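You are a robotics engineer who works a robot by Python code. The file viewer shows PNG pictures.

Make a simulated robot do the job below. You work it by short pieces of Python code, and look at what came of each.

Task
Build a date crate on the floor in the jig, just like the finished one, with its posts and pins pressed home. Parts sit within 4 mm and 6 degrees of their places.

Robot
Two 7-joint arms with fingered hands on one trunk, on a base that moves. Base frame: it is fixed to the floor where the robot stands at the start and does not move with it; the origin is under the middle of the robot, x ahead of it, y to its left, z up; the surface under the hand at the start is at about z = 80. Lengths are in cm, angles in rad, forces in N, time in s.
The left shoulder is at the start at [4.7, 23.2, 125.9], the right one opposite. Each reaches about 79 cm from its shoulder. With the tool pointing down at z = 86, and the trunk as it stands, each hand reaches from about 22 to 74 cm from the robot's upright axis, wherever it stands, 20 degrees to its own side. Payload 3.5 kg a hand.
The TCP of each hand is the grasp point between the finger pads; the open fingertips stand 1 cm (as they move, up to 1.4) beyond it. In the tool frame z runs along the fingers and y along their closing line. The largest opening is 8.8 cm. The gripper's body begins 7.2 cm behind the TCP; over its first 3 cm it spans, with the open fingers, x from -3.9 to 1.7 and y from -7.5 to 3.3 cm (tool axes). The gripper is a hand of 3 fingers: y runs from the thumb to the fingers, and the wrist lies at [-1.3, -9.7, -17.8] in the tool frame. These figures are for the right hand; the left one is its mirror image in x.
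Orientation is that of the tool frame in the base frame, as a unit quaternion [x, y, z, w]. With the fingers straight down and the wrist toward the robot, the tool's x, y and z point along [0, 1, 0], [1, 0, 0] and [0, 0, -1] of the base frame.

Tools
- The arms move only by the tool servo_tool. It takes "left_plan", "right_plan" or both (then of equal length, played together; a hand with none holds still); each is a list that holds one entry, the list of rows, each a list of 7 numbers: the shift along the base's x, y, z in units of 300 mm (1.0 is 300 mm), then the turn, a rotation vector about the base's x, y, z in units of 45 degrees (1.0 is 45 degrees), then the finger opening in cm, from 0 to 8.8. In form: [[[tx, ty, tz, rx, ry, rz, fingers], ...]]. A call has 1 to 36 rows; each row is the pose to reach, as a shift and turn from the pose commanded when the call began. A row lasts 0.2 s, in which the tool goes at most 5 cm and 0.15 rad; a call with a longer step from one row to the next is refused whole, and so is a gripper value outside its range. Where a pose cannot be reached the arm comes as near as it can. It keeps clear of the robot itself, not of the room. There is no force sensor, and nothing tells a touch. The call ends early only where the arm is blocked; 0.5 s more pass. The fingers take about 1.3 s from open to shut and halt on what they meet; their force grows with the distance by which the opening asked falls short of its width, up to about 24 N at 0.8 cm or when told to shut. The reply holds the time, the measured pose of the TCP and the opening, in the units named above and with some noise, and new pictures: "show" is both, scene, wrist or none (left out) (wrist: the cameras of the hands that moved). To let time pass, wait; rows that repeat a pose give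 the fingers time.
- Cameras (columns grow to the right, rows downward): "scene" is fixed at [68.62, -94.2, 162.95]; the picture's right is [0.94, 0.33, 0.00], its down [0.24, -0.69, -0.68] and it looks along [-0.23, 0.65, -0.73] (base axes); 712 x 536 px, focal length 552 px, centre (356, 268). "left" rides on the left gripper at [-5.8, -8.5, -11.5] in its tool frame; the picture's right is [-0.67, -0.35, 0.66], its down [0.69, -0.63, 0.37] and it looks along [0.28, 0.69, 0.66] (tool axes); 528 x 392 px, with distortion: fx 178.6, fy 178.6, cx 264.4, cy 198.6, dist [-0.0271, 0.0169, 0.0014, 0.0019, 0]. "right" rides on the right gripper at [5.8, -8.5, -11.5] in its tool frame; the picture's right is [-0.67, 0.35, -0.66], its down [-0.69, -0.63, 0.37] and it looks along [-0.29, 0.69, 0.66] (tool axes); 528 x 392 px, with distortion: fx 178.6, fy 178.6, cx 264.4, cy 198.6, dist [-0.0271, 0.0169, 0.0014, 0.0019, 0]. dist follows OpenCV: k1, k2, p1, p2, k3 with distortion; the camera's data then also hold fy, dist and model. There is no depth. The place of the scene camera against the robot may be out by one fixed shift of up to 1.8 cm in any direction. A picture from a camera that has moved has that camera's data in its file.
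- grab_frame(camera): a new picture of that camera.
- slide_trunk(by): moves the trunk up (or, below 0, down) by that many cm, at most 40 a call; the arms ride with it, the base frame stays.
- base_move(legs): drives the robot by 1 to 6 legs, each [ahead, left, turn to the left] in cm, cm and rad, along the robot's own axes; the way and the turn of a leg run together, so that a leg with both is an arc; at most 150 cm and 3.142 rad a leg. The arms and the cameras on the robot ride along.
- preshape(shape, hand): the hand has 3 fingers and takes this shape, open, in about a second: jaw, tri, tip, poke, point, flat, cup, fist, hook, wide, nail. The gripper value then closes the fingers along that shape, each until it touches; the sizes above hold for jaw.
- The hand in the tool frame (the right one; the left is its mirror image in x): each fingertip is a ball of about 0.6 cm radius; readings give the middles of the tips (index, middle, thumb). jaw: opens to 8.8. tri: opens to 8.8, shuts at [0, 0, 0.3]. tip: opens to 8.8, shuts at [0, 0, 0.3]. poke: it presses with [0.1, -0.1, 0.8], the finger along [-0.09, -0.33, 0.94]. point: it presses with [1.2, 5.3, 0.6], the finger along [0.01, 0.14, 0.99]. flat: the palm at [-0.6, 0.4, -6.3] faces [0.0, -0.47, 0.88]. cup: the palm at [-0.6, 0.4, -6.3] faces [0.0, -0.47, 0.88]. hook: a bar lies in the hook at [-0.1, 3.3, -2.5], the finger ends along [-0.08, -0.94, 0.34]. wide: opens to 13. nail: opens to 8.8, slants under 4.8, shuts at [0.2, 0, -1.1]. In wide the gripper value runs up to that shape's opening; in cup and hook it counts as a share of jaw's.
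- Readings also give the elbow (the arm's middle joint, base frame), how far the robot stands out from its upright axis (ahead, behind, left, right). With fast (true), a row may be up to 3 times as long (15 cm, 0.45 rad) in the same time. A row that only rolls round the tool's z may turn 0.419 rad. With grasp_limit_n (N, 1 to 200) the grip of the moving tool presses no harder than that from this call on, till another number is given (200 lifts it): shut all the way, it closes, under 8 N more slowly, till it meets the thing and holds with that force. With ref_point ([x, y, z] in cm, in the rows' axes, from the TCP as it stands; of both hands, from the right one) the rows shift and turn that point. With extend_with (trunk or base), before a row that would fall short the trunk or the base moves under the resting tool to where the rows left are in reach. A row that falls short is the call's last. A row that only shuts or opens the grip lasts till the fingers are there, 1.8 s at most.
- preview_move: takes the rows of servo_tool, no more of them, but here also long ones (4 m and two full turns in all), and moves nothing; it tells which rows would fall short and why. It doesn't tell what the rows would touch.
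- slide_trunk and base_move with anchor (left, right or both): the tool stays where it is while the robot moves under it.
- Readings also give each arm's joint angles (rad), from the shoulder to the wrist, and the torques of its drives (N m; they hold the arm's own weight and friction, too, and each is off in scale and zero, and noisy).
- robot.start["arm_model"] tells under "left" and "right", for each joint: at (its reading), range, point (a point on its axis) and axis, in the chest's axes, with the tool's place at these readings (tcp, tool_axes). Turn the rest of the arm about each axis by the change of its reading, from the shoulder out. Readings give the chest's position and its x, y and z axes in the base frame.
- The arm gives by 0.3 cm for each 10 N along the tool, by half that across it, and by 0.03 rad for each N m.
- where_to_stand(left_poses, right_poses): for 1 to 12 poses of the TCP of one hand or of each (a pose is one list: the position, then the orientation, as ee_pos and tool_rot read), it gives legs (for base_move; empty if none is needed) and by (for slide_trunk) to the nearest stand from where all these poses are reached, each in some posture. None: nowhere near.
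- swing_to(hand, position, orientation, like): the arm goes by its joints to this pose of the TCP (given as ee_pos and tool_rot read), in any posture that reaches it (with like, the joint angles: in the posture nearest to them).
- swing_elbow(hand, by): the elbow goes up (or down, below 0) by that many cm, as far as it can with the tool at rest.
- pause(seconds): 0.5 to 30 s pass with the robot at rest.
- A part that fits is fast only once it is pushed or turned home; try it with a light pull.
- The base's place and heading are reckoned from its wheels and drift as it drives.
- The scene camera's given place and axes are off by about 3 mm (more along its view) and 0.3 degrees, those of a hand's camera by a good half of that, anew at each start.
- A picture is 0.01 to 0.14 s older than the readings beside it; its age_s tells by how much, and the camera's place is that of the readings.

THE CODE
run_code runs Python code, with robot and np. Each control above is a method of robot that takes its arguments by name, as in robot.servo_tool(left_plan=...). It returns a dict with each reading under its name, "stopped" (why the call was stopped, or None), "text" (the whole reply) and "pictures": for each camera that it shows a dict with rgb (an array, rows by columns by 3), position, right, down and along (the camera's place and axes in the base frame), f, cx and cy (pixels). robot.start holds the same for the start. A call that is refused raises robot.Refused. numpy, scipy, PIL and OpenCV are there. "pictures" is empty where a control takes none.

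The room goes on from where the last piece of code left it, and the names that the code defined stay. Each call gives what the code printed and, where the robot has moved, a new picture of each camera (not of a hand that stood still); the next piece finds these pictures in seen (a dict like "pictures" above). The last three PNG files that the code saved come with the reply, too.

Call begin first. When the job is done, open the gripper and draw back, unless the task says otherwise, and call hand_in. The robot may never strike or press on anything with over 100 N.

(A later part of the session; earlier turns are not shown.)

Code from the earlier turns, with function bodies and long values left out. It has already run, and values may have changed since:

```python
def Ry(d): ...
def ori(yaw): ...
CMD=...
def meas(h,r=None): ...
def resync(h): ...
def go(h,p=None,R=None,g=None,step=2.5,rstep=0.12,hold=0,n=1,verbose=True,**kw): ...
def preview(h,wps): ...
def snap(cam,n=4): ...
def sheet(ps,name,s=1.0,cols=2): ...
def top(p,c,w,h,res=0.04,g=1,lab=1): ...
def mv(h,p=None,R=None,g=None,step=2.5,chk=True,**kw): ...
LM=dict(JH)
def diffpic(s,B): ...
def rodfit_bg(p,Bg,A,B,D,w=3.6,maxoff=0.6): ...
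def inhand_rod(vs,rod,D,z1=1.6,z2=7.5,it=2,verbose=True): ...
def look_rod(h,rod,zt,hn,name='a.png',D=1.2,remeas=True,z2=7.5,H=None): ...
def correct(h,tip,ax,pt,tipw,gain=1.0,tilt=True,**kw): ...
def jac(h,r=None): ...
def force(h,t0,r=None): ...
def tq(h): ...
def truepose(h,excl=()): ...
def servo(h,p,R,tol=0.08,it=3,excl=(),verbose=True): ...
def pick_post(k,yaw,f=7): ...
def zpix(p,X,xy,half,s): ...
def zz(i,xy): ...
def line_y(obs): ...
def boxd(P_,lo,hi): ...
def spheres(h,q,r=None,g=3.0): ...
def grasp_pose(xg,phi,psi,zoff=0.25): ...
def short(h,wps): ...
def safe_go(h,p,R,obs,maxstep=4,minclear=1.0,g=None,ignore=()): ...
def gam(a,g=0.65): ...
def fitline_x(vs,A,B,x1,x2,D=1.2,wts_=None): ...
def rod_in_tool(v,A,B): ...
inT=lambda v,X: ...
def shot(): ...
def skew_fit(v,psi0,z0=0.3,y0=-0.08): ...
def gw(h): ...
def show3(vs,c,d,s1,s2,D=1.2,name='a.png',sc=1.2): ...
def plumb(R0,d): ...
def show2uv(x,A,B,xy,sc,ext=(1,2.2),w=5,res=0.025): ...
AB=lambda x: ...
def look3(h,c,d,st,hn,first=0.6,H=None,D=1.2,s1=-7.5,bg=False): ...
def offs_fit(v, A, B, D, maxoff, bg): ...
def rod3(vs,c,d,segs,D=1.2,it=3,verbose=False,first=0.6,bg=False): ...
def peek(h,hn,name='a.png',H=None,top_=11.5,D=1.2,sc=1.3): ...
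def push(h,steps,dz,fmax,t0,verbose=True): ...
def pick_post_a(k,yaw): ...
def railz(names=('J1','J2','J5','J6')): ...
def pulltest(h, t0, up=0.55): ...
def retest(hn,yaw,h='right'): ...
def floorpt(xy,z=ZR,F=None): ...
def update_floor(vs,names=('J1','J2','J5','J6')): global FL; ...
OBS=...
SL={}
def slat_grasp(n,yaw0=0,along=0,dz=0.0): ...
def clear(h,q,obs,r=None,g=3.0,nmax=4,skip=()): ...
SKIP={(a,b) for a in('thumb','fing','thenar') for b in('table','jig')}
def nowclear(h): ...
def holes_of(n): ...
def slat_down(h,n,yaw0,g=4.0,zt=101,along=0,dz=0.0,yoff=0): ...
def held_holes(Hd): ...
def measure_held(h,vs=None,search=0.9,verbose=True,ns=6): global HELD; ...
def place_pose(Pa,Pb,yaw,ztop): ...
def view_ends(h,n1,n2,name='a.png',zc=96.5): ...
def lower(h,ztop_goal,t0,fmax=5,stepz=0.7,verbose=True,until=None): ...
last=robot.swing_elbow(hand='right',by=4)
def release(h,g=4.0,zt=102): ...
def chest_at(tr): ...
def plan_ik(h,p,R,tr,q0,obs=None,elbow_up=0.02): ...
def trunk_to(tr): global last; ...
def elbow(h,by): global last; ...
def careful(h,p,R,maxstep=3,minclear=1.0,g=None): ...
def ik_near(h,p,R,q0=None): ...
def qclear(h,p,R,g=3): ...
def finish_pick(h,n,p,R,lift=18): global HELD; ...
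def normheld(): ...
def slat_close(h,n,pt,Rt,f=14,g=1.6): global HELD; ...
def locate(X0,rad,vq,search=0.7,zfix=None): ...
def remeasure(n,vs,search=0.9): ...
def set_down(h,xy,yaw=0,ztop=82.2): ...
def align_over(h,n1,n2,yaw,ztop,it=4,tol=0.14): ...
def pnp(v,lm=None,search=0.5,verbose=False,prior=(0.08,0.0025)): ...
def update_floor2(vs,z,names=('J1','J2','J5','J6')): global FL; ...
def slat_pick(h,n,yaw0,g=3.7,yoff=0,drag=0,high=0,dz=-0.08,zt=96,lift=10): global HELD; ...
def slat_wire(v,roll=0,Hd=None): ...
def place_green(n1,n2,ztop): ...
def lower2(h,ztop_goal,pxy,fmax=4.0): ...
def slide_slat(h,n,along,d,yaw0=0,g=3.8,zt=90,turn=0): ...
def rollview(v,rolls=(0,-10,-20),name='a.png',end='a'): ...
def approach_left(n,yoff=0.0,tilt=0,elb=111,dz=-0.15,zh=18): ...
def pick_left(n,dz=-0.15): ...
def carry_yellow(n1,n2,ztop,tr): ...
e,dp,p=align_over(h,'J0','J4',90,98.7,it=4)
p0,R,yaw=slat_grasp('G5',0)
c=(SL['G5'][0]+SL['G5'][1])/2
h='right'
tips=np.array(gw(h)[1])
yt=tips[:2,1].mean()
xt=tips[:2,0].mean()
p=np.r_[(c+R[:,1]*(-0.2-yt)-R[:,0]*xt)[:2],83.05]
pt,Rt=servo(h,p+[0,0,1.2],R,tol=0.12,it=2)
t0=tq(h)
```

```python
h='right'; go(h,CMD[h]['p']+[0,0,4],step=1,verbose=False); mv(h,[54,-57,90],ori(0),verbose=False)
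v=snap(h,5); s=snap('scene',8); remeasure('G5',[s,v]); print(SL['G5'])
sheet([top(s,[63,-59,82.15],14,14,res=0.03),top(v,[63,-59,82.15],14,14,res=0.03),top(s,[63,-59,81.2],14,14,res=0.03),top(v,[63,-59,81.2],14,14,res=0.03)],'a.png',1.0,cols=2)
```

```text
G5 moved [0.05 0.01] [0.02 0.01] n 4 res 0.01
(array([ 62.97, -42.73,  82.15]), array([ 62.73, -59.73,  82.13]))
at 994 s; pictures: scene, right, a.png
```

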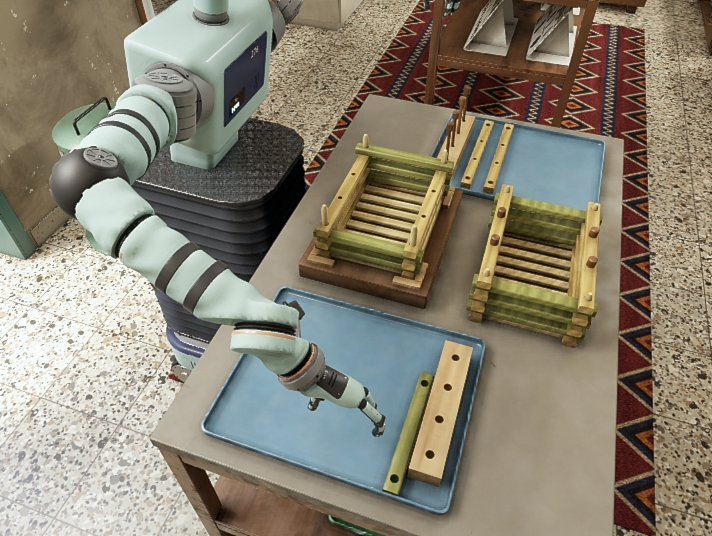

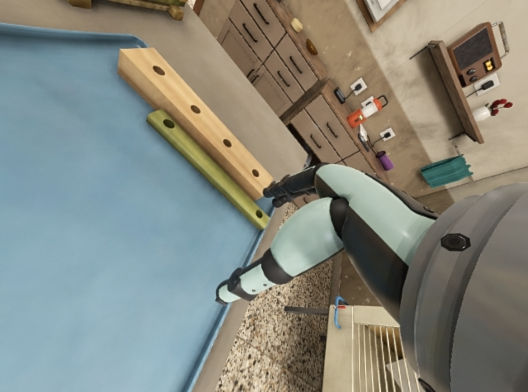

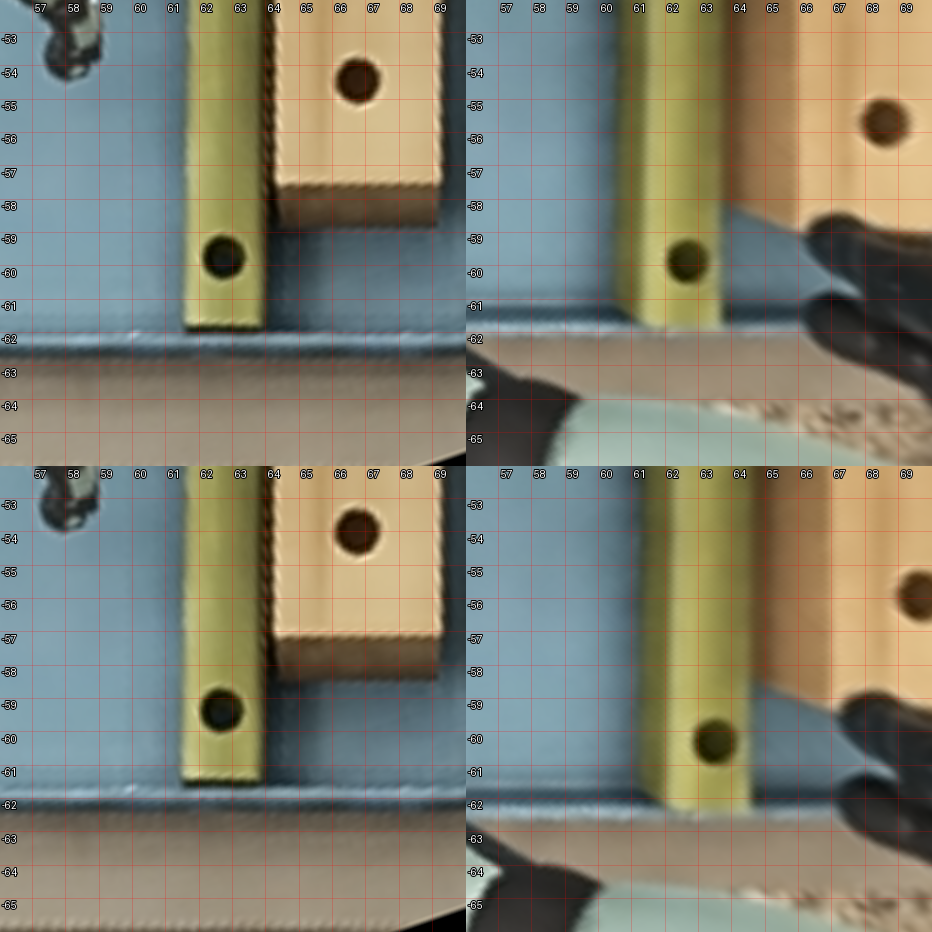

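```python
h='right'; R=ori(0); tips=np.array(gw(h)[1]); yt=tips[:2,1].mean(); xt=tips[:2,0].mean()
p=np.array([64.95-yt,-60.2-xt,82.05]); print(p,qclear(h,p,R,g=8.6))
mv(h,p+[0,0,3.2],R,step=1.5,verbose=False); pt,Rt=servo(h,p+[0,0,3.2],R,tol=0.1,it=3,excl=['G5b']); print(pt); t0=tq(h)
for k in range(4):
    go(h,CMD[h]['p']+[0,0,-0.8],step=0.4,verbose=False); F=force(h,t0); print(meas(h)[0],F)
    if F[2]>4: break
s=snap('scene',6); sheet([top(s,[63,-59,82.15],14,14,res=0.03)],'a.png',1.0,cols=1)
```

```text
[ 60.02 -60.19  82.05] (0.0, 0.17, [(0.3, 'fing', 'postblock'), (4.7, 'body', 'postblock'), (6.2, 'body', 'table')])
servo err [-0.02 -0.16  0.02] [0.27 0.49 0.39]
[ 60.   -60.34  85.27]
[ 60.02 -60.28  84.27] [-0.31  0.28  0.73]
[ 60.08 -60.28  83.61] [0.68 0.48 0.09]
[ 59.93 -60.38  82.75] [0.21 0.31 0.42]
[ 60.02 -60.33  81.94] [0.25 0.83 0.56]
at 1002 s; pictures: scene, right, a.png
```

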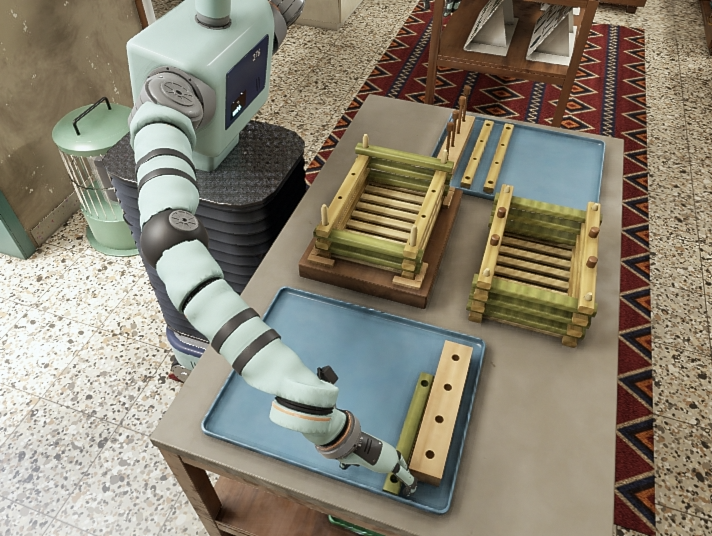

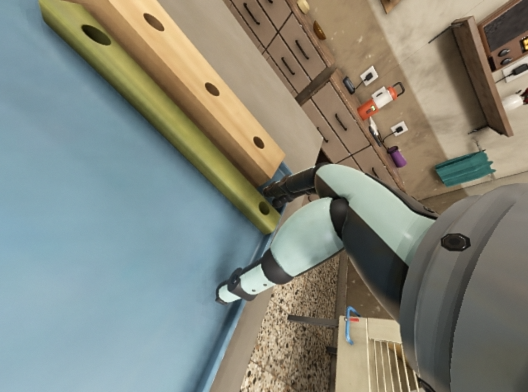

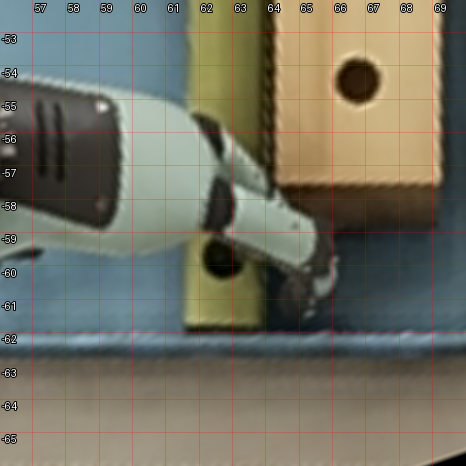

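```python
h='right'
for k in holes_of('G5'): LM.pop(k,None)
for d in ([-2,0.15,0],[-3,0.6,0],[-3,1.0,0]):
    go(h,CMD[h]['p']+d,step=0.5,verbose=False); print(meas(h)[0],force(h,t0))
go(h,CMD[h]['p']+[0.4,0,0],verbose=False); go(h,CMD[h]['p']+[0,0,7],step=1.2,verbose=False); mv(h,[50,-48,94],ori(0),g=3.7,verbose=False)
s=snap('scene',6); sheet([top(s,[60,-52,82.15],24,24,res=0.04)],'a.png',1.0,cols=1)
```

```text
[ 57.74 -60.22  82.  ] [0.68 0.28 0.5 ]
[ 54.9  -59.5   81.85] [0.04 1.11 2.05]
[ 52.14 -58.5   81.96] [1.07 1.   1.15]
at 1011 s; pictures: scene, right, a.png
```

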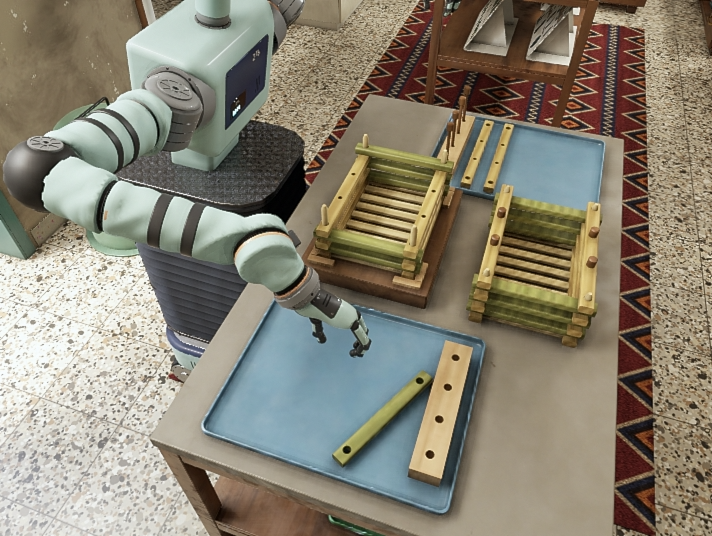

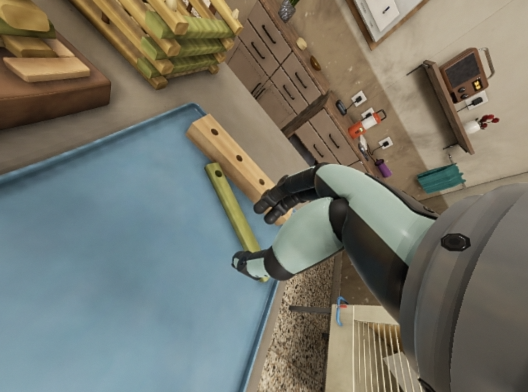

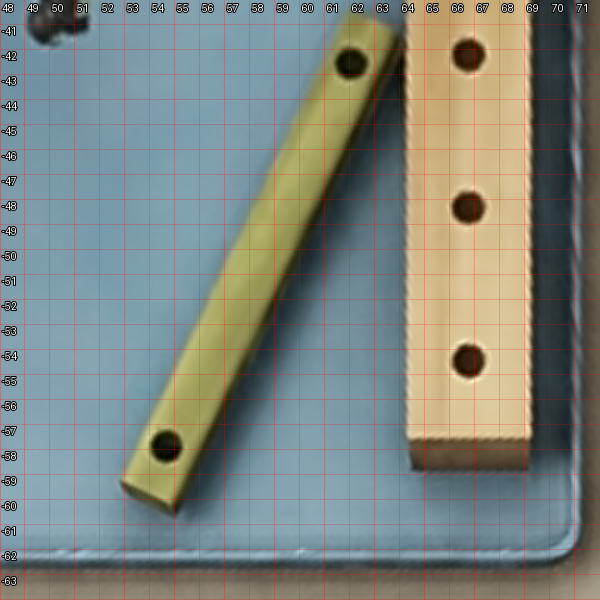

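```python
h='right'; SL['G5']=(np.array([62.05,-42.55,82.15]),np.array([54.65,-57.85,82.14])); remeasure('G5',[snap('scene',6),snap(h,4)])
p,R,yaw=slat_grasp('G5',0,dz=-0.18); print(p,yaw,qclear(h,p,R,g=3.7), preview(h,[dict(p=p+[0,0,8],R=R),dict(p=p,R=R)]).split('\n')[0])
if qclear(h,p,R,g=3.7)[2][0][0]>0.3:
    pt,Rt,vs=slat_pick('right','G5',0,g=3.7,dz=-0.18,zt=92,lift=10)
```

```text
G5 moved [ 0. -0.] [ 0.01 -0.01] n 3 res 0.01
[ 58.36 -50.21  81.45] -25.775746880397833 (0.0, 1.05, [(0.7, 'fing', 'postblock'), (5.0, 'body', 'postblock'), (5.5, 'body', 'table')]) every row is in reach
servo err [ 0.15 -0.13  0.25] [-0.13 -0.14 -0.15]
servo err [ 0.03 -0.01 -0.01] [ 0.19 -0.36 -0.15]
[(1.1, 'fing', 'postblock'), (5.2, 'body', 'postblock'), (5.3, 'body', 'table')]
(2.05, [[0.71, 1.53, 0.34], [-0.71, 1.56, 0.29], [0.11, -1.44, 0.2]])
seen [('right', 0), ('right', 1), ('scene', 0), ('scene', 1)] res 0.61 a [ 8.55 -0.32 -0.52] b [-8.45 -0.26 -0.81] 1.96
at 1021 s; pictures: scene, right
```

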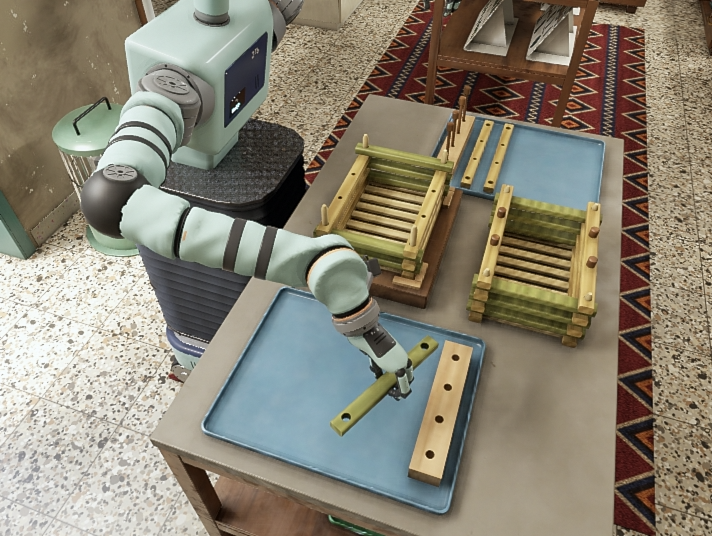

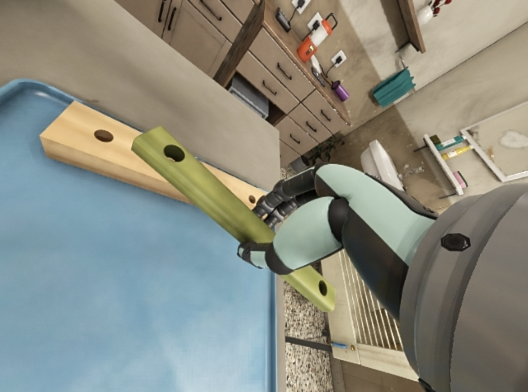

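```python
h='right'; mv(h,[52,-48,97],ori(0),step=2.5,verbose=False); trunk_to(-26)
r=place_green('J3','J7',93.77); print(r)
if r!='seated' and r[0]=='misaligned':
    e,dp,p=align_over(h,'J3','J7',90,98.7,it=4); view_ends(h,'J3','J7',name='b.png'); print(e)
    if e<0.24:
        res=lower2(h,93.77,p-dp)
        if res=='seated': release(h)
```

```text
trunk [-26.0, 19.5] [0.33, -0.16, 118.81]
[(7.0, 'fing', 'J3'), (7.3, 'thumb', 'J3'), (7.5, 'fing', 'J7')] (0.0, 0.43, [(5.2, 'body', 'J7'), (6.2, 'thenar', 'J3'), (6.7, 'thenar', 'J7')])
seen [('right', 0), ('right', 1), ('scene', 0), ('scene', 1)] res 0.23 a [ 8.55  0.07 -0.7 ] b [-8.45  0.07 -0.84] 1.95
  ea [-0.09 -0.02 -0.01] eb [-0.09 -0.08  0.02] tries 2
seated 97.88:0.0 97.24:1.6 96.81:0.2 96.10:-0.1 95.78:1.7 94.59:-0.0 93.94:0.1 93.70:-0.4 93.62:2.3 93.49:5.8 F [-0.7  -0.55  5.81]
right at [ 46.05 -21.99 101.94] err [-0.22 -0.39 -0.06] rot err deg [-0.37 -0.11 -0.13] grip 3.85 t 1043.8
seated
at 1044 s; pictures: scene, right, b.png
```

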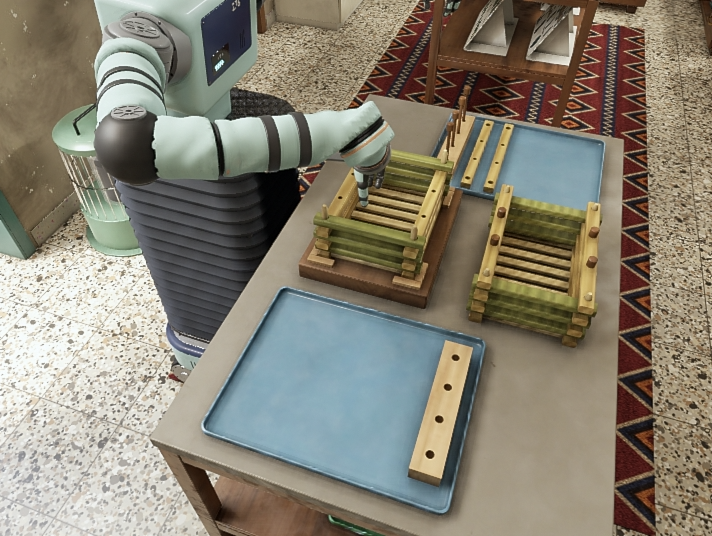

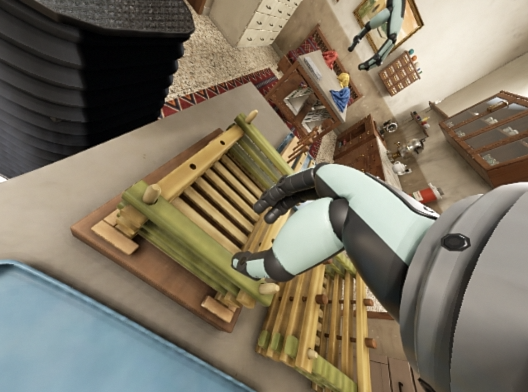

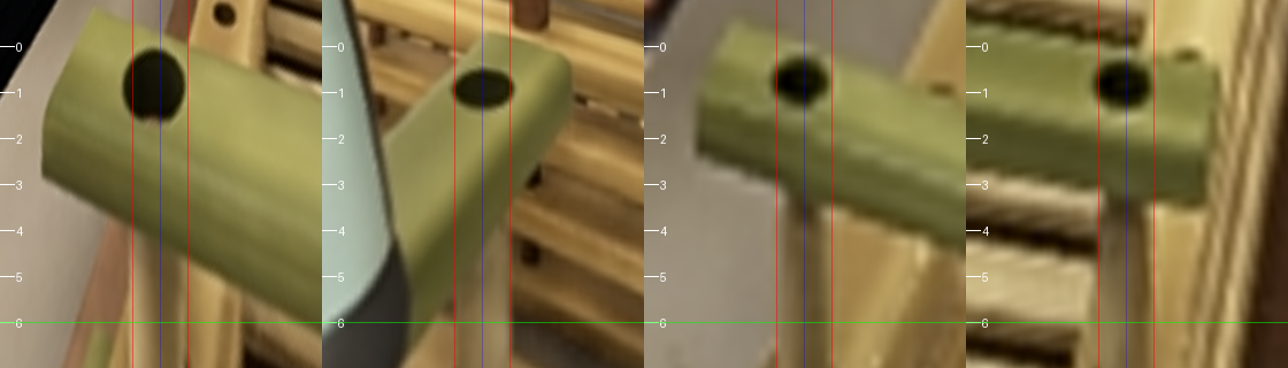

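```python
resync('right'); mv('right',[46,-34,103],ori(60),step=3.5,verbose=False); mv('right',[57,-54,97],ori(0),step=3.5,verbose=False)
OBS['crate']=([35.4,-23.8,80],[56.6,4.4,95.4])
q0=np.array([2.2,1.0,-1.8,1.2,2.2,-1.1,0.55])
for yaw in (60,75,90):
  for lean in (15,25):
    R=Ry(lean)@ori(yaw)
    for tr in (-10,-18):
      for x in (56.8,68.5,74.5):
        qq=q0
        for yy in np.linspace(0,1,5):
            Ri=Ry(lean*yy)@ori(yaw*yy); qq,e,m,cc,el=plan_ik('left',np.array([x,26,81.7+(1-yy)*15]),Ri,tr,qq)
        print(yaw,lean,tr,x,e,m,cc,el.round(0),qq.round(2))
print(Ry(25)@ori(90))
```

```text
60 15 -10 56.8 0.0 0.41 [(-0.7, 'thumb', 'pinblock'), (-0.4, 'body', 'pin1')] [ 38.  38. 111.] [ 2.13  1.06 -1.92  1.7   2.11 -1.88  2.6 ]
60 15 -10 68.5 0.0 0.6 [(5.7, 'body', 'table'), (5.9, 'forearm', 'pin1')] [ 42.  30. 108.] [ 2.05  0.73 -1.96  0.96  2.17 -1.78  2.14]
60 15 -10 74.5 1.4 0.16 [(3.0, 'forearm', 'pin0'), (3.0, 'forearm', 'pin1')] [ 43.  21. 101.] [ 1.87  0.4  -1.41  0.2   1.72 -1.85  1.77]
60 15 -18 56.8 0.0 0.48 [(-0.7, 'thumb', 'pinblock'), (-0.4, 'body', 'pin1')] [ 37.  36. 112.] [ 1.67  0.88 -1.71  1.44  1.88 -1.85  2.53]
60 15 -18 68.5 0.4 0.17 [(4.8, 'forearm', 'pin0'), (5.1, 'forearm', 'pin1')] [ 39.  21. 106.] [ 1.58  0.31 -1.26  0.21  1.49 -1.73  1.79]
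60 15 -18 74.5 5.3 0.16 [(5.4, 'forearm', 'pin0'), (5.5, 'forearm', 'pin1')] [ 39.  21. 106.] [ 1.61  0.33 -1.49  0.2   1.65 -1.58  1.74]
60 25 -10 56.8 0.0 0.56 [(-0.3, 'thumb', 'pinblock'), (1.3, 'body', 'pin1')] [ 39.  36. 111.] [ 2.13  0.98 -1.96  1.53  2.3  -1.96  2.45]
60 25 -10 68.5 0.0 0.53 [(4.4, 'forearm', 'pin1'), (5.3, 'forearm', 'pin0')] [ 43.  25. 104.] [ 1.96  0.57 -1.86  0.57  2.29 -2.03  1.96]
60 25 -10 74.5 4.1 0.16 [(3.0, 'forearm', 'pin1'), (3.1, 'forearm', 'pin0')] [ 43.  21. 101.] [ 1.88  0.41 -1.46  0.2   1.86 -1.98  1.75]
60 25 -18 56.8 0.0 0.64 [(-0.3, 'thumb', 'pinblock'), (1.3, 'body', 'pin1')] [ 38.  34. 112.] [ 1.69  0.79 -1.75  1.24  2.07 -1.92  2.36]
60 25 -18 68.5 3.0 0.16 [(5.2, 'forearm', 'pin0'), (5.4, 'forearm', 'pin1')] [ 39.  21. 106.] [ 1.61  0.32 -1.48  0.2   1.79 -1.83  1.75]
60 25 -18 74.5 7.9 0.16 [(5.8, 'forearm', 'pin0'), (5.9, 'forearm', 'pin1')] [ 39.  21. 106.] [ 1.62  0.33 -1.5   0.2   1.75 -1.71  1.7 ]
75 15 -10 56.8 0.0 0.2 [(0.0, 'thumb', 'pinblock'), (0.4, 'body', 'pin1')] [ 39.  35. 113.] [ 2.2   0.95 -2.05  1.58  2.31 -1.95  2.8 ]
75 15 -10 68.5 0.0 0.54 [(5.0, 'forearm', 'pin1'), (5.5, 'forearm', 'pin0')] [ 43.  26. 106.] [ 2.01  0.6  -1.98  0.72  2.32 -2.    2.35]
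75 15 -10 74.5 3.3 0.16 [(2.6, 'forearm', 'pin0'), (2.9, 'forearm', 'pin1')] [ 43.  20. 101.] [ 1.87  0.38 -1.46  0.2   1.81 -2.02  2.08]
75 15 -18 56.8 0.0 0.28 [(0.0, 'thumb', 'pinblock'), (0.4, 'body', 'pin1')] [ 38.  33. 113.] [ 1.76  0.77 -1.88  1.29  2.1  -1.9   2.72]
75 15 -18 68.5 2.3 0.16 [(4.6, 'forearm', 'pin0'), (5.2, 'forearm', 'pin1')] [ 39.  20. 106.] [ 1.61  0.3  -1.47  0.2   1.73 -1.87  2.09]
75 15 -18 74.5 7.2 0.16 [(5.2, 'forearm', 'pin0'), (5.6, 'forearm', 'pin1')] [ 39.  21. 106.] [ 1.62  0.31 -1.51  0.2   1.7  -1.75  2.04]
75 25 -10 56.8 0.0 0.34 [(0.4, 'thumb', 'pinblock'), (1.3, 'fing', 'pinblock')] [ 40.  33. 112.] [ 2.18  0.86 -2.08  1.4   2.49 -2.05  2.66]
75 25 -10 68.5 0.9 0.16 [(2.2, 'forearm', 'pin0'), (2.7, 'forearm', 'pin1')] [ 43.  20. 101.] [ 1.86  0.37 -1.35  0.2   1.91 -2.32  2.17]
75 25 -10 74.5 5.9 0.16 [(2.5, 'forearm', 'pin0'), (2.9, 'forearm', 'pin1')] [ 43.  20. 101.] [ 1.87  0.39 -1.49  0.2   1.93 -2.15  2.07]
75 25 -18 56.8 0.0 0.43 [(0.4, 'thumb', 'pinblock'), (1.3, 'fing', 'pinblock')] [ 39.  30. 112.] [ 1.73  0.67 -1.88  1.07  2.28 -2.04  2.57]
75 25 -18 68.5 4.9 0.16 [(4.8, 'forearm', 'pin0'), (5.3, 'forearm', 'pin1')] [ 39.  20. 106.] [ 1.61  0.3  -1.49  0.2   1.84 -2.    2.06]
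75 25 -18 74.5 9.8 0.16 [(5.5, 'forearm', 'pin0'), (5.8, 'forearm', 'pin1')] [ 39.  21. 106.] [ 1.62  0.32 -1.5   0.2   1.78 -1.88  2.  ]
90 15 -10 56.8 0.0 0.06 [(0.0, 'fing', 'pinblock'), (0.9, 'thumb', 'pinblock')] [ 40.  31. 113.] [ 2.25  0.82 -2.21  1.44  2.53 -1.98  2.95]
90 15 -10 68.5 0.4 0.17 [(2.0, 'forearm', 'pin0'), (2.7, 'forearm', 'pin1')] [ 43.  20. 100.] [ 1.85  0.36 -1.3   0.2   1.87 -2.39  2.52]
90 15 -10 74.5 5.3 0.16 [(2.3, 'forearm', 'pin0'), (2.9, 'forearm', 'pin1')] [ 43.  20. 101.] [ 1.87  0.37 -1.49  0.2   1.93 -2.2   2.41]
90 15 -18 56.8 0.0 0.12 [(0.0, 'fing', 'pinblock'), (0.9, 'thumb', 'pinblock')] [ 39.  29. 113.] [ 1.8   0.65 -2.01  1.11  2.34 -1.98  2.88]
90 15 -18 68.5 4.4 0.16 [(4.5, 'forearm', 'pin0'), (5.2, 'forearm', 'pin1')] [ 39.  20. 105.] [ 1.61  0.29 -1.5   0.2   1.85 -2.04  2.4 ]
90 15 -18 74.5 9.2 0.16 [(5.2, 'forearm', 'pin0'), (5.7, 'forearm', 'pin1')] [ 39.  20. 106.] [ 1.62  0.3  -1.5   0.2   1.78 -1.92  2.34]
90 25 -10 56.8 0.0 0.14 [(0.3, 'fing', 'pinblock'), (1.2, 'thumb', 'pinblock')] [ 41.  29. 112.] [ 2.2   0.74 -2.23  1.25  2.72 -2.15  2.84]
90 25 -10 68.5 2.9 0.16 [(1.7, 'forearm', 'pin0'), (2.4, 'forearm', 'pin1')] [ 43.  20. 100.] [ 1.86  0.36 -1.5   0.2   2.17 -2.52  2.53]
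90 25 -10 74.5 7.9 0.16 [(2.1, 'forearm', 'pin0'), (2.7, 'forearm', 'pin1')] [ 43.  20. 101.] [ 1.87  0.37 -1.51  0.2   2.05 -2.35  2.41]
90 25 -18 56.8 0.0 0.25 [(0.3, 'fing', 'pinblock'), (1.2, 'thumb', 'pinblock')] [ 39.  27. 110.] [ 1.74  0.54 -2.    0.84  2.51 -2.18  2.75]
90 25 -18 68.5 6.9 0.16 [(4.5, 'forearm', 'pin0'), (5.2, 'forearm', 'pin1')] [ 39.  20. 105.] [ 1.61  0.29 -1.49  0.2   1.93 -2.18  2.39]
90 25 -18 74.5 11.8 0.16 [(5.3, 'forearm', 'pin0'), (5.8, 'forearm', 'pin1')] [ 39.  20. 106.] [ 1.62  0.31 -1.5   0.2   1.86 -2.05  2.31]
[[-0.91  0.   -0.42]
 [ 0.    1.    0.  ]
 [ 0.42 -0.   -0.91]]
at 1048 s; pictures: scene, right
```

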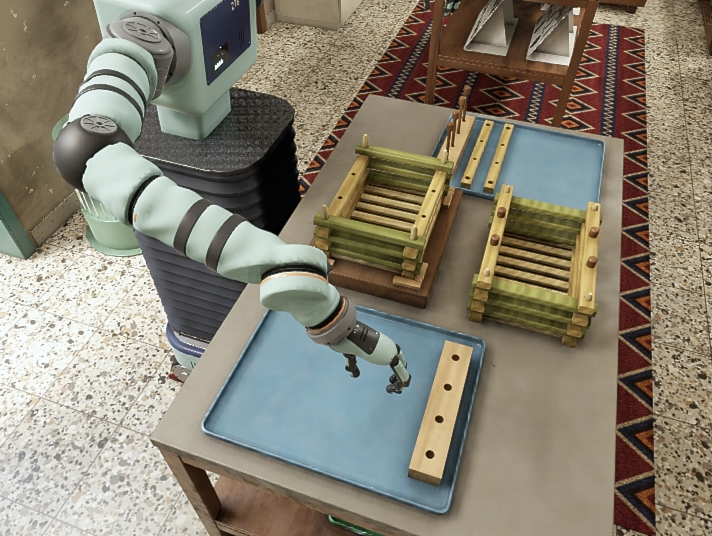

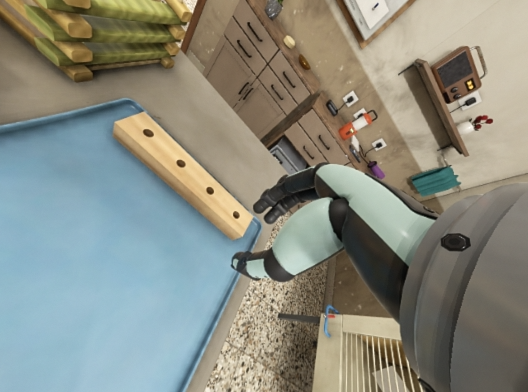

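```python
h='left'; resync(h); mv(h,[60,28,108],ori(0),g=8.8,step=3.5,verbose=False); trunk_to(-12)
vs=[snap('scene',6),snap(h,4)]; remeasure('Y1',vs); remeasure('Y0',vs); print(SL['Y0'],SL['Y1'])
tips=np.array(gw(h)[1]); TH=tips[2].copy(); print(tips)
c=(SL['Y1'][0]+SL['Y1'][1])/2; R=ori(0); p=np.array([c[0]-2.1,c[1],81.5])-R@TH; print(p,qclear(h,p,R,g=8.8))
careful(h,[p[0]+3,p[1],100],R,maxstep=5); careful(h,p+[1,0,4],R,maxstep=4); careful(h,p+[0,0,2.6],R); pt,Rt=servo(h,p+[0,0,2.6],R,tol=0.12,it=2); print(pt,qclear(h,p,R,g=8.8))
```

```text
trunk [-12.0, 33.5] [6.15, -0.14, 103.64]
Y1 moved [-0.02  0.01] [-0.    0.01] n 8 res 0.03
Y0 moved [-0.    0.01] [-0.01  0.01] n 8 res 0.05
(array([59.41, 38.07, 82.2 ]), array([58.78, 14.08, 82.2 ])) (array([64.63, 38.19, 82.23]), array([64.16, 14.19, 82.21]))
[[-0.76  4.75  0.28]
 [ 0.76  5.02  0.32]
 [ 0.03 -4.97  0.14]]
[67.26 26.16 81.64] (0.0, 0.7, [(1.5, 'wrist', 'pin2'), (2.5, 'forearm', 'pin2'), (2.5, 'wrist', 'pin1')])
left [ 70.43  26.19 100.01] elbow [34.17, 40.11, 116.75] [(12.3, 'thumb', 'pin2'), (12.6, 'thumb', 'pin1'), (14.1, 'thumb', 'pin3')]
left [68.58 26.02 85.64] elbow [35.01, 41.2, 112.9] [(4.5, 'cam', 'pin1'), (4.6, 'cam', 'pin0'), (5.0, 'wrist', 'pin2')]
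left [67.39 26.09 84.17] elbow [34.73, 41.88, 112.29] [(2.9, 'cam', 'pin1'), (3.1, 'cam', 'pin0'), (3.3, 'wrist', 'pin2')]
servo err [0.03 0.07 0.11] [ 0.1   0.06 -0.16]
[67.29 26.23 84.35] (0.0, 0.64, [(1.5, 'wrist', 'pin2'), (2.5, 'forearm', 'pin2'), (2.5, 'wrist', 'pin1')])
at 1061 s; pictures: scene, left
```

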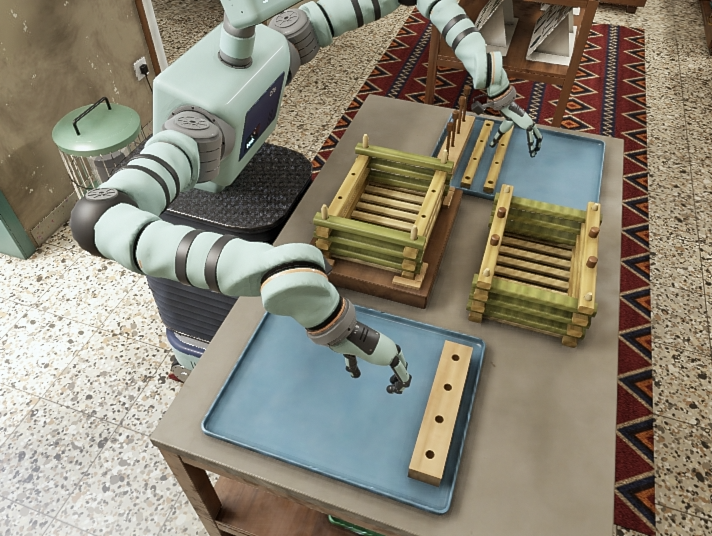

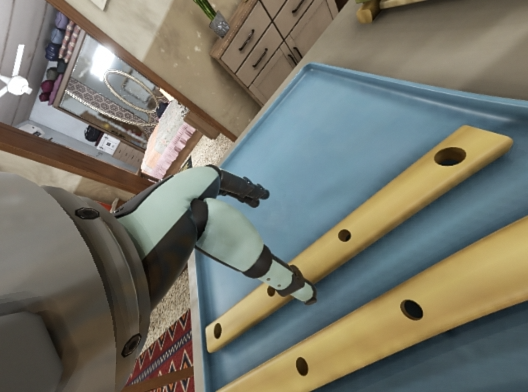

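```python
def thumb_push_finish(n,dx=3.0,dx2=2.5):
    h='left'; t0=tq(h)
    for k in holes_of(n): LM.pop(k,None)
    go(h,CMD[h]['p']+[dx,0,0],step=0.5,verbose=False); print(meas(h)[0],force(h,t0))
    go(h,g=4.0,n=8,verbose=False); go(h,g=1.7,n=5,verbose=False); print(gw(h))
    if dx2: go(h,CMD[h]['p']+[dx2,0,0],step=0.6,hold=1,verbose=False)
    pt,Rt,_=truepose(h); go(h,g=3.7,n=3,verbose=False); go(h,CMD[h]['p']+[0,0,4],step=1,verbose=False)
    u=Rt[:,0]*[1,1,0]; c=np.r_[pt[:2],82.22]; SL[n]=(c+12*u,c-12*u)
    vs=[snap('scene',6),snap(h,4)]; remeasure(n,vs,search=1.8); remeasure(n,vs); print(SL[n])
h='left'; t0=tq(h)
go(h,CMD[h]['p']+[0,0,-2.55],step=0.5,hold=1,verbose=False); print(meas(h)[0],force(h,t0),nowclear(h))
thumb_push_finish('Y1')
```

```text
[67.35 26.37 81.54] [-1.41  0.94  1.2 ] [(1.1, 'wrist', 'pin2'), (2.1, 'forearm', 'pin2'), (2.3, 'wrist', 'pin1')]
[70.35 26.2  81.71] [ 4.13 -0.94 -4.57]
(2.36, [[-0.72, 1.79, 0.28], [0.71, 1.82, 0.19], [0.01, -1.37, 0.16]])
Y1 moved [-0.1  -0.18] [ 0.38 -0.17] n 7 res 0.14
Y1 moved [-0.  0.] [0. 0.] n 7 res 0.14
(array([72.81, 38.08, 82.22]), array([73.15, 14.09, 82.22]))
at 1074 s; pictures: scene, left
```

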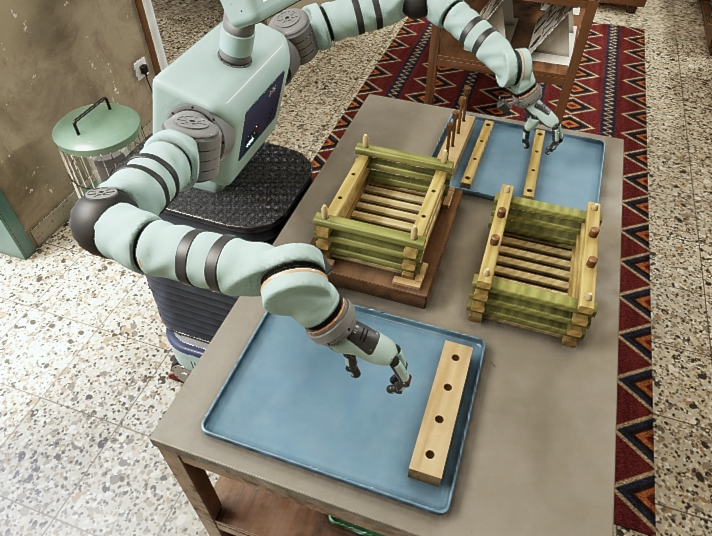

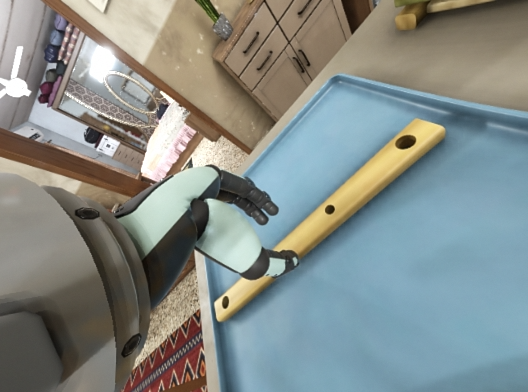

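```python
OBS.pop('crate'); OBS['gN']=([35.4,1.0,80],[56.6,3.6,93.8]); OBS['gS']=([35.4,-23,80],[56.6,-20.4,93.8])
pick_left('Y1')
if (HELD['a'][2]+HELD['b'][2])/2<-0.4:
    e,dp,p=carry_yellow('J4','J7',95.37,-14)
```

```text
left [73.09 26.04 84.48] elbow [37.84, 38.49, 110.12] [(6.5, 'forearm', 'pin2'), (7.0, 'forearm', 'pin3'), (7.2, 'wrist', 'pin2')]
servo err [ 0.11 -0.05 -0.07] [-0.    0.16 -0.01]
(0.0, 0.7, [(4.3, 'forearm', 'pin2'), (5.0, 'forearm', 'pin3'), (5.7, 'body', 'table')])
servo err [ 0.12 -0.05  0.01] [ 0.08  0.24 -0.01]
[(4.1, 'forearm', 'pin2'), (4.7, 'forearm', 'pin3'), (5.4, 'wrist', 'pin2')]
(2.14, [[-0.72, 1.5, 0.34], [0.81, 1.47, 0.32], [-0.02, -1.63, 0.22]])
seen [('left', 0), ('left', 1), ('left', 3), ('scene', 0), ('scene', 1), ('scene', 2), ('scene', 3)] res 1.22 a [12.04 -0.19 -0.74] b [-11.96   0.06  -0.58] 1.96
[ 72.97  26.13 102.63] [(18.9, 'thumb', 'pin2'), (19.1, 'thumb', 'pin1'), (19.2, 'thenar', 'pin2')] [35.62, 37.06, 116.57]
trunk [-14.0, 31.5] [5.48, -0.15, 105.83]
(0.0, 0.48, [(9.0, 'fing', 'sample'), (10.6, 'fing', 'J4'), (10.7, 'fing', 'J7')]) (0.0, 0.54, [(7.2, 'fing', 'sample'), (9.0, 'body', 'J4'), (9.4, 'fing', 'gN')])
left [ 54.31  -9.73 104.09] elbow [33.47, 18.31, 126.55] [(12.9, 'fing', 'J4'), (13.1, 'fing', 'J7'), (13.7, 'thumb', 'J4')]
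left [54.46 -9.9  98.15] elbow [35.23, 17.75, 124.66] [(9.7, 'fing', 'sample'), (10.2, 'fing', 'J4'), (10.4, 'fing', 'J7')]
(0.0, 0.54, [(7.2, 'fing', 'sample'), (9.0, 'body', 'J4'), (9.4, 'fing', 'gN')])
seen [('left', 1), ('left', 3), ('scene', 1), ('scene', 2), ('scene', 3)] res 0.25 a [12.1  -0.13  0.03] b [-11.89  -0.17  -0.53] 1.99
  ea [ 0.02  0.05 -0.05] eb [0.1  0.05 0.09] tries 2
0.11319735317750775 [-0.1   0.02 -0.09] [54.48 -9.71 98.36]
at 1094 s; pictures: scene, left, b.png
```

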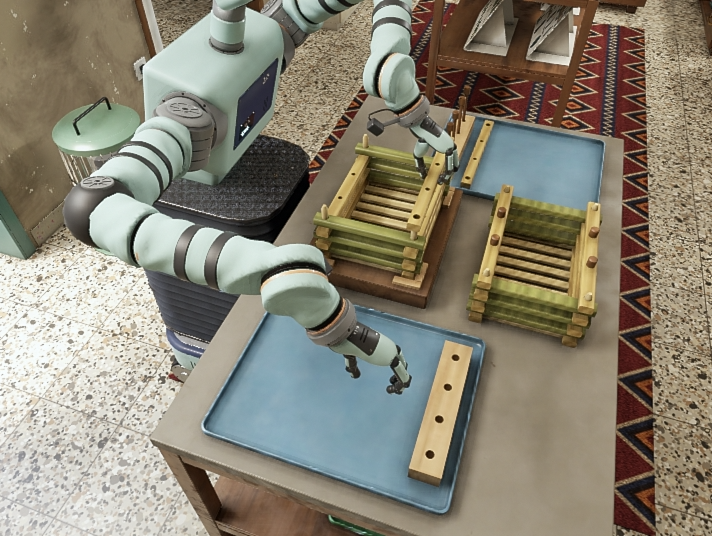

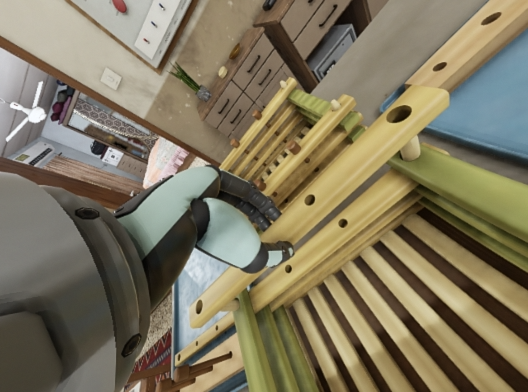

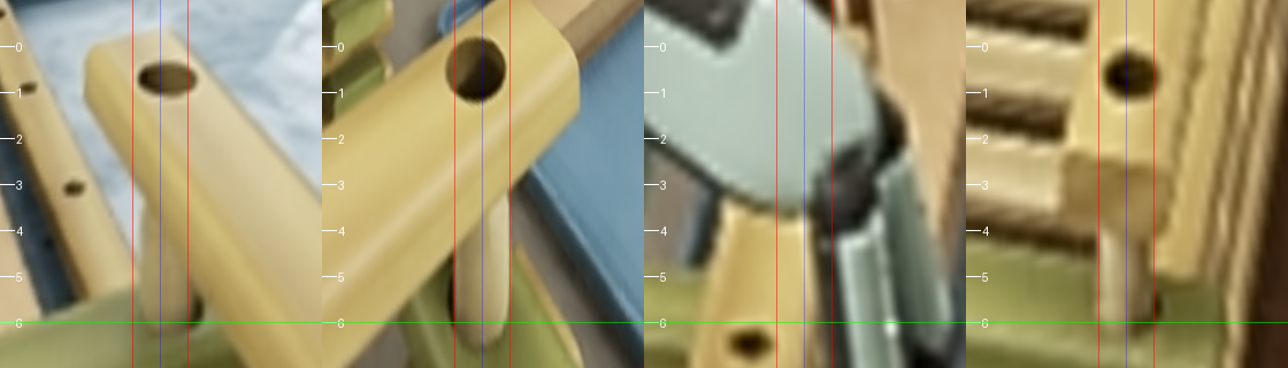

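```python
res=lower2('left',95.37,p-dp)
if res=='seated':
    release('left',zt=104); LM.pop('J5',None); LM.pop('J6',None)
    update_floor2([snap('scene',6),snap('left',4)],95.37,names=('J5','J6'))
```

```text
seated 97.99:0.2 97.68:-0.1 97.12:0.3 96.64:0.7 96.06:-0.0 95.39:1.0 95.45:4.2 F [-1.2  -1.09  4.24]
left at [ 54.7   -9.6  104.17] err [-0.04  0.02  0.17] rot err deg [-0.6  -0.09 -0.17] grip 3.83 t 1105.6
J5 None 1
J6 [ 54.5  -13.61  95.41] 0.3
floor [45.92 -9.69] 0.19
at 1106 s; pictures: scene, left
```

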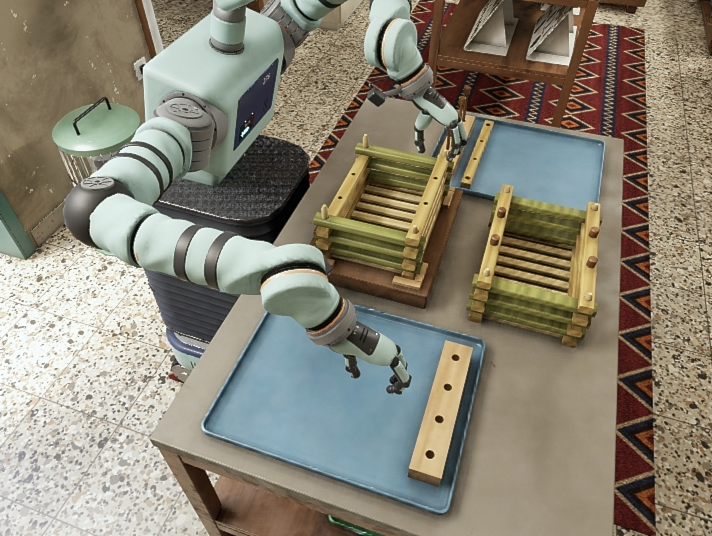

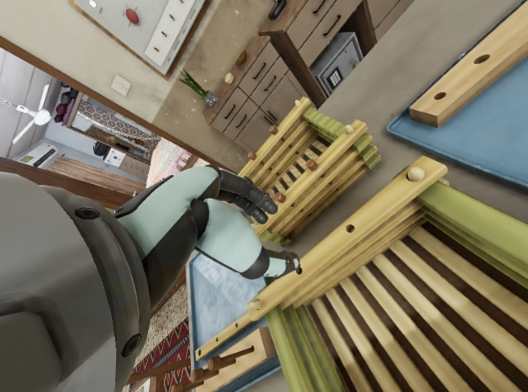

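```python
h='left'; resync(h); OBS['yF']=([53.2,-23.8,80],[55.8,4.4,95.4])
mv(h,[56,-8,107],ori(0),step=3,verbose=False); mv(h,[66,24,105],ori(0),g=8.8,step=3.5,verbose=False); trunk_to(-10)
tips=np.array(gw(h)[1]); TH=tips[2].copy()
def thumbpose(xt,yaw,lean,y=26.07,z=81.6):
    R=ori(yaw)@Ry(lean); return np.array([xt,y,z])-R@TH,R
def bodyclear(p,R):
    pts=np.array([[x,y,z] for x in np.linspace(-1.7,3.9,4) for y in np.linspace(-7.5,3.3,7) for z in(-7.2,-8.7,-10.2)])@R.T+p
    return round(min(float(boxd(c,*OBS[k])[0]) for c in pts for k in OBS if k.startswith('pin')),1)
q=np.array(last['left_joint angles'])
for yaw,lean in((30,20),(30,30),(45,20),(45,30),(60,20),(60,30)):
    p,R=thumbpose(56.95,yaw,lean); qq=q
    for yy in np.linspace(0,1,5):
        pi,Ri=thumbpose(56.95,yaw*yy,lean*yy); qq,e,m,cc,el=plan_ik(h,pi+[0,0,15*(1-yy)],Ri,-10,qq)
    print(yaw,lean,p,e,m,clear(h,qq,OBS,g=8.8,nmax=5,skip=SKIP),'box',bodyclear(p,R),'tips',(tips@R.T+p).round(1).tolist())
```

```text
trunk [-10.0, 35.5] [7.23, -0.17, 101.29]
30 20 [61.31 28.57 81.67] 0.0 0.67 [(-0.4, 'wrist', 'pin0'), (0.0, 'thumb', 'pinblock'), (0.1, 'wrist', 'pin1'), (0.3, 'flange', 'pin1'), (0.6, 'forearm', 'pin0')] box 1.9 tips [[65.9, 30.6, 81.3], [65.2, 31.8, 81.5], [57.0, 26.1, 81.6]]
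30 30 [61.32 28.56 81.67] 0.0 0.62 [(-0.5, 'wrist', 'pin0'), (0.2, 'thumb', 'pinblock'), (0.5, 'forearm', 'pin0'), (1.5, 'forearm', 'pin1'), (1.6, 'flange', 'pin1')] box 1.9 tips [[65.9, 30.7, 81.2], [65.3, 31.8, 81.7], [57.0, 26.1, 81.6]]
45 20 [60.52 29.62 81.67] 0.0 0.63 [(0.3, 'thumb', 'pinblock'), (0.5, 'wrist', 'pin0'), (1.1, 'wrist', 'pin1'), (1.2, 'flange', 'pin1'), (1.5, 'forearm', 'pin0')] box 1.8 tips [[64.4, 32.8, 81.3], [63.5, 33.7, 81.5], [57.0, 26.1, 81.6]]
45 30 [60.53 29.61 81.67] 0.0 0.56 [(0.5, 'thumb', 'pinblock'), (1.4, 'wrist', 'pin0'), (1.7, 'forearm', 'pin0'), (1.9, 'forearm', 'pin1'), (2.8, 'flange', 'pin1')] box 2.1 tips [[64.4, 32.8, 81.2], [63.5, 33.7, 81.7], [57.0, 26.1, 81.6]]
60 20 [59.48 30.42 81.67] 0.0 0.51 [(0.7, 'thumb', 'pinblock'), (1.8, 'wrist', 'pin0'), (2.0, 'flange', 'pin1'), (2.1, 'wrist', 'pin1'), (2.3, 'forearm', 'pin1')] box 1.6 tips [[62.4, 34.5, 81.3], [61.3, 35.2, 81.5], [57.0, 26.1, 81.6]]
60 30 [59.49 30.41 81.67] 0.0 0.49 [(0.9, 'thumb', 'pinblock'), (2.7, 'forearm', 'pin1'), (3.1, 'forearm', 'pin0'), (3.1, 'thenar', 'pinblock'), (3.3, 'wrist', 'pin0')] box 2.6 tips [[62.4, 34.5, 81.2], [61.3, 35.2, 81.7], [57.0, 26.1, 81.6]]
at 1110 s; pictures: scene, left
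```

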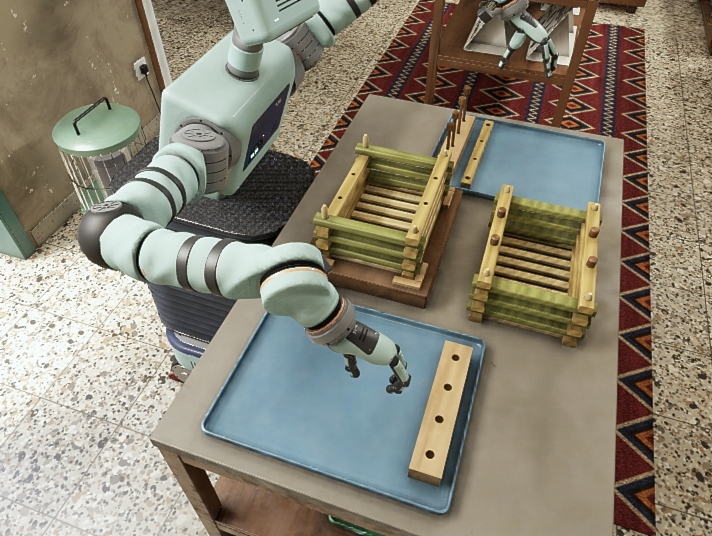

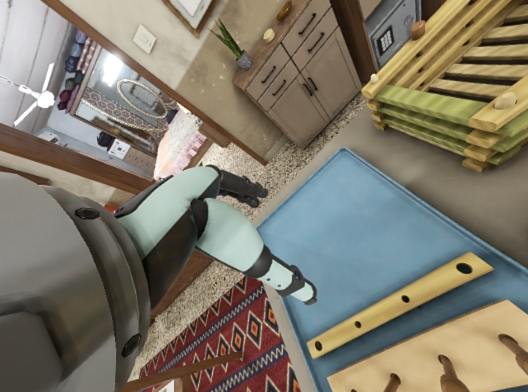

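```python
h='left'; path=[(56.65,55,27),(58.5,54,25),(60.5,50,21),(62,42,16),(63.3,30,10),(64.3,15,5),(65,0,0)]
p,R=thumbpose(57.0,55,27)
careful(h,p+[4,0,16],R,maxstep=5)
if last['left_elbow'][2]<114: elbow(h,3.0)
for a_ in path:
    pi,Ri=thumbpose(*a_); print(a_,qclear(h,pi,Ri,g=8.8),bodyclear(pi,Ri))
careful(h,p+[1.5,0,6],R,maxstep=4); careful(h,p+[0.1,0,3],R,maxstep=2,minclear=0.4); pt,Rt=servo(h,p+[0,0,3],R,tol=0.12,it=2); print(pt+Rt@TH,nowclear(h))
```

```text
left [63.81 30.09 97.63] elbow [37.92, 30.31, 118.11] [(8.3, 'thumb', 'pin1'), (8.8, 'thumb', 'pin2'), (10.2, 'thumb', 'pin0')]
(56.65, 55, 27) (0.0, 0.37, [(0.3, 'thumb', 'pinblock'), (2.2, 'wrist', 'pin0'), (2.5, 'flange', 'pin1')]) 1.8
(58.5, 54, 25) (0.0, 0.39, [(2.0, 'thumb', 'pinblock'), (3.3, 'wrist', 'pin0'), (3.7, 'forearm', 'pin1')]) 3.4
(60.5, 50, 21) (0.0, 0.43, [(3.9, 'thumb', 'pinblock'), (4.0, 'forearm', 'pin1'), (4.1, 'wrist', 'pin0')]) 4.9
(62, 42, 16) (0.0, 0.48, [(4.0, 'wrist', 'pin0'), (4.0, 'wrist', 'pin1'), (4.1, 'forearm', 'pin1')]) 6.0
(63.3, 30, 10) (0.0, 0.54, [(3.3, 'wrist', 'pin1'), (3.8, 'forearm', 'pin1'), (4.1, 'wrist', 'pin0')]) 6.5
(64.3, 15, 5) (0.0, 0.6, [(3.2, 'wrist', 'pin1'), (3.7, 'forearm', 'pin2'), (3.8, 'wrist', 'pin2')]) 7.6
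(65, 0, 0) (0.0, 0.68, [(3.4, 'forearm', 'pin2'), (3.4, 'wrist', 'pin2'), (4.2, 'wrist', 'pin1')]) 8.7
left [61.38 30.13 87.61] elbow [38.67, 32.6, 115.12] [(3.9, 'thumb', 'pin1'), (4.9, 'thumb', 'pin2'), (4.9, 'thumb', 'pinblock')]
left [59.95 30.15 84.74] elbow [38.76, 33.03, 114.12] [(1.6, 'thumb', 'pinblock'), (2.6, 'thumb', 'pin1'), (3.5, 'flange', 'pin1')]
servo err [-0.07 -0.1  -0.2 ] [ 0.12 -0.2  -0.07]
[56.93 25.98 84.39] [(1.5, 'thumb', 'pinblock'), (2.6, 'thumb', 'pin1'), (3.5, 'body', 'pin1')]
at 1120 s; pictures: scene, left
```

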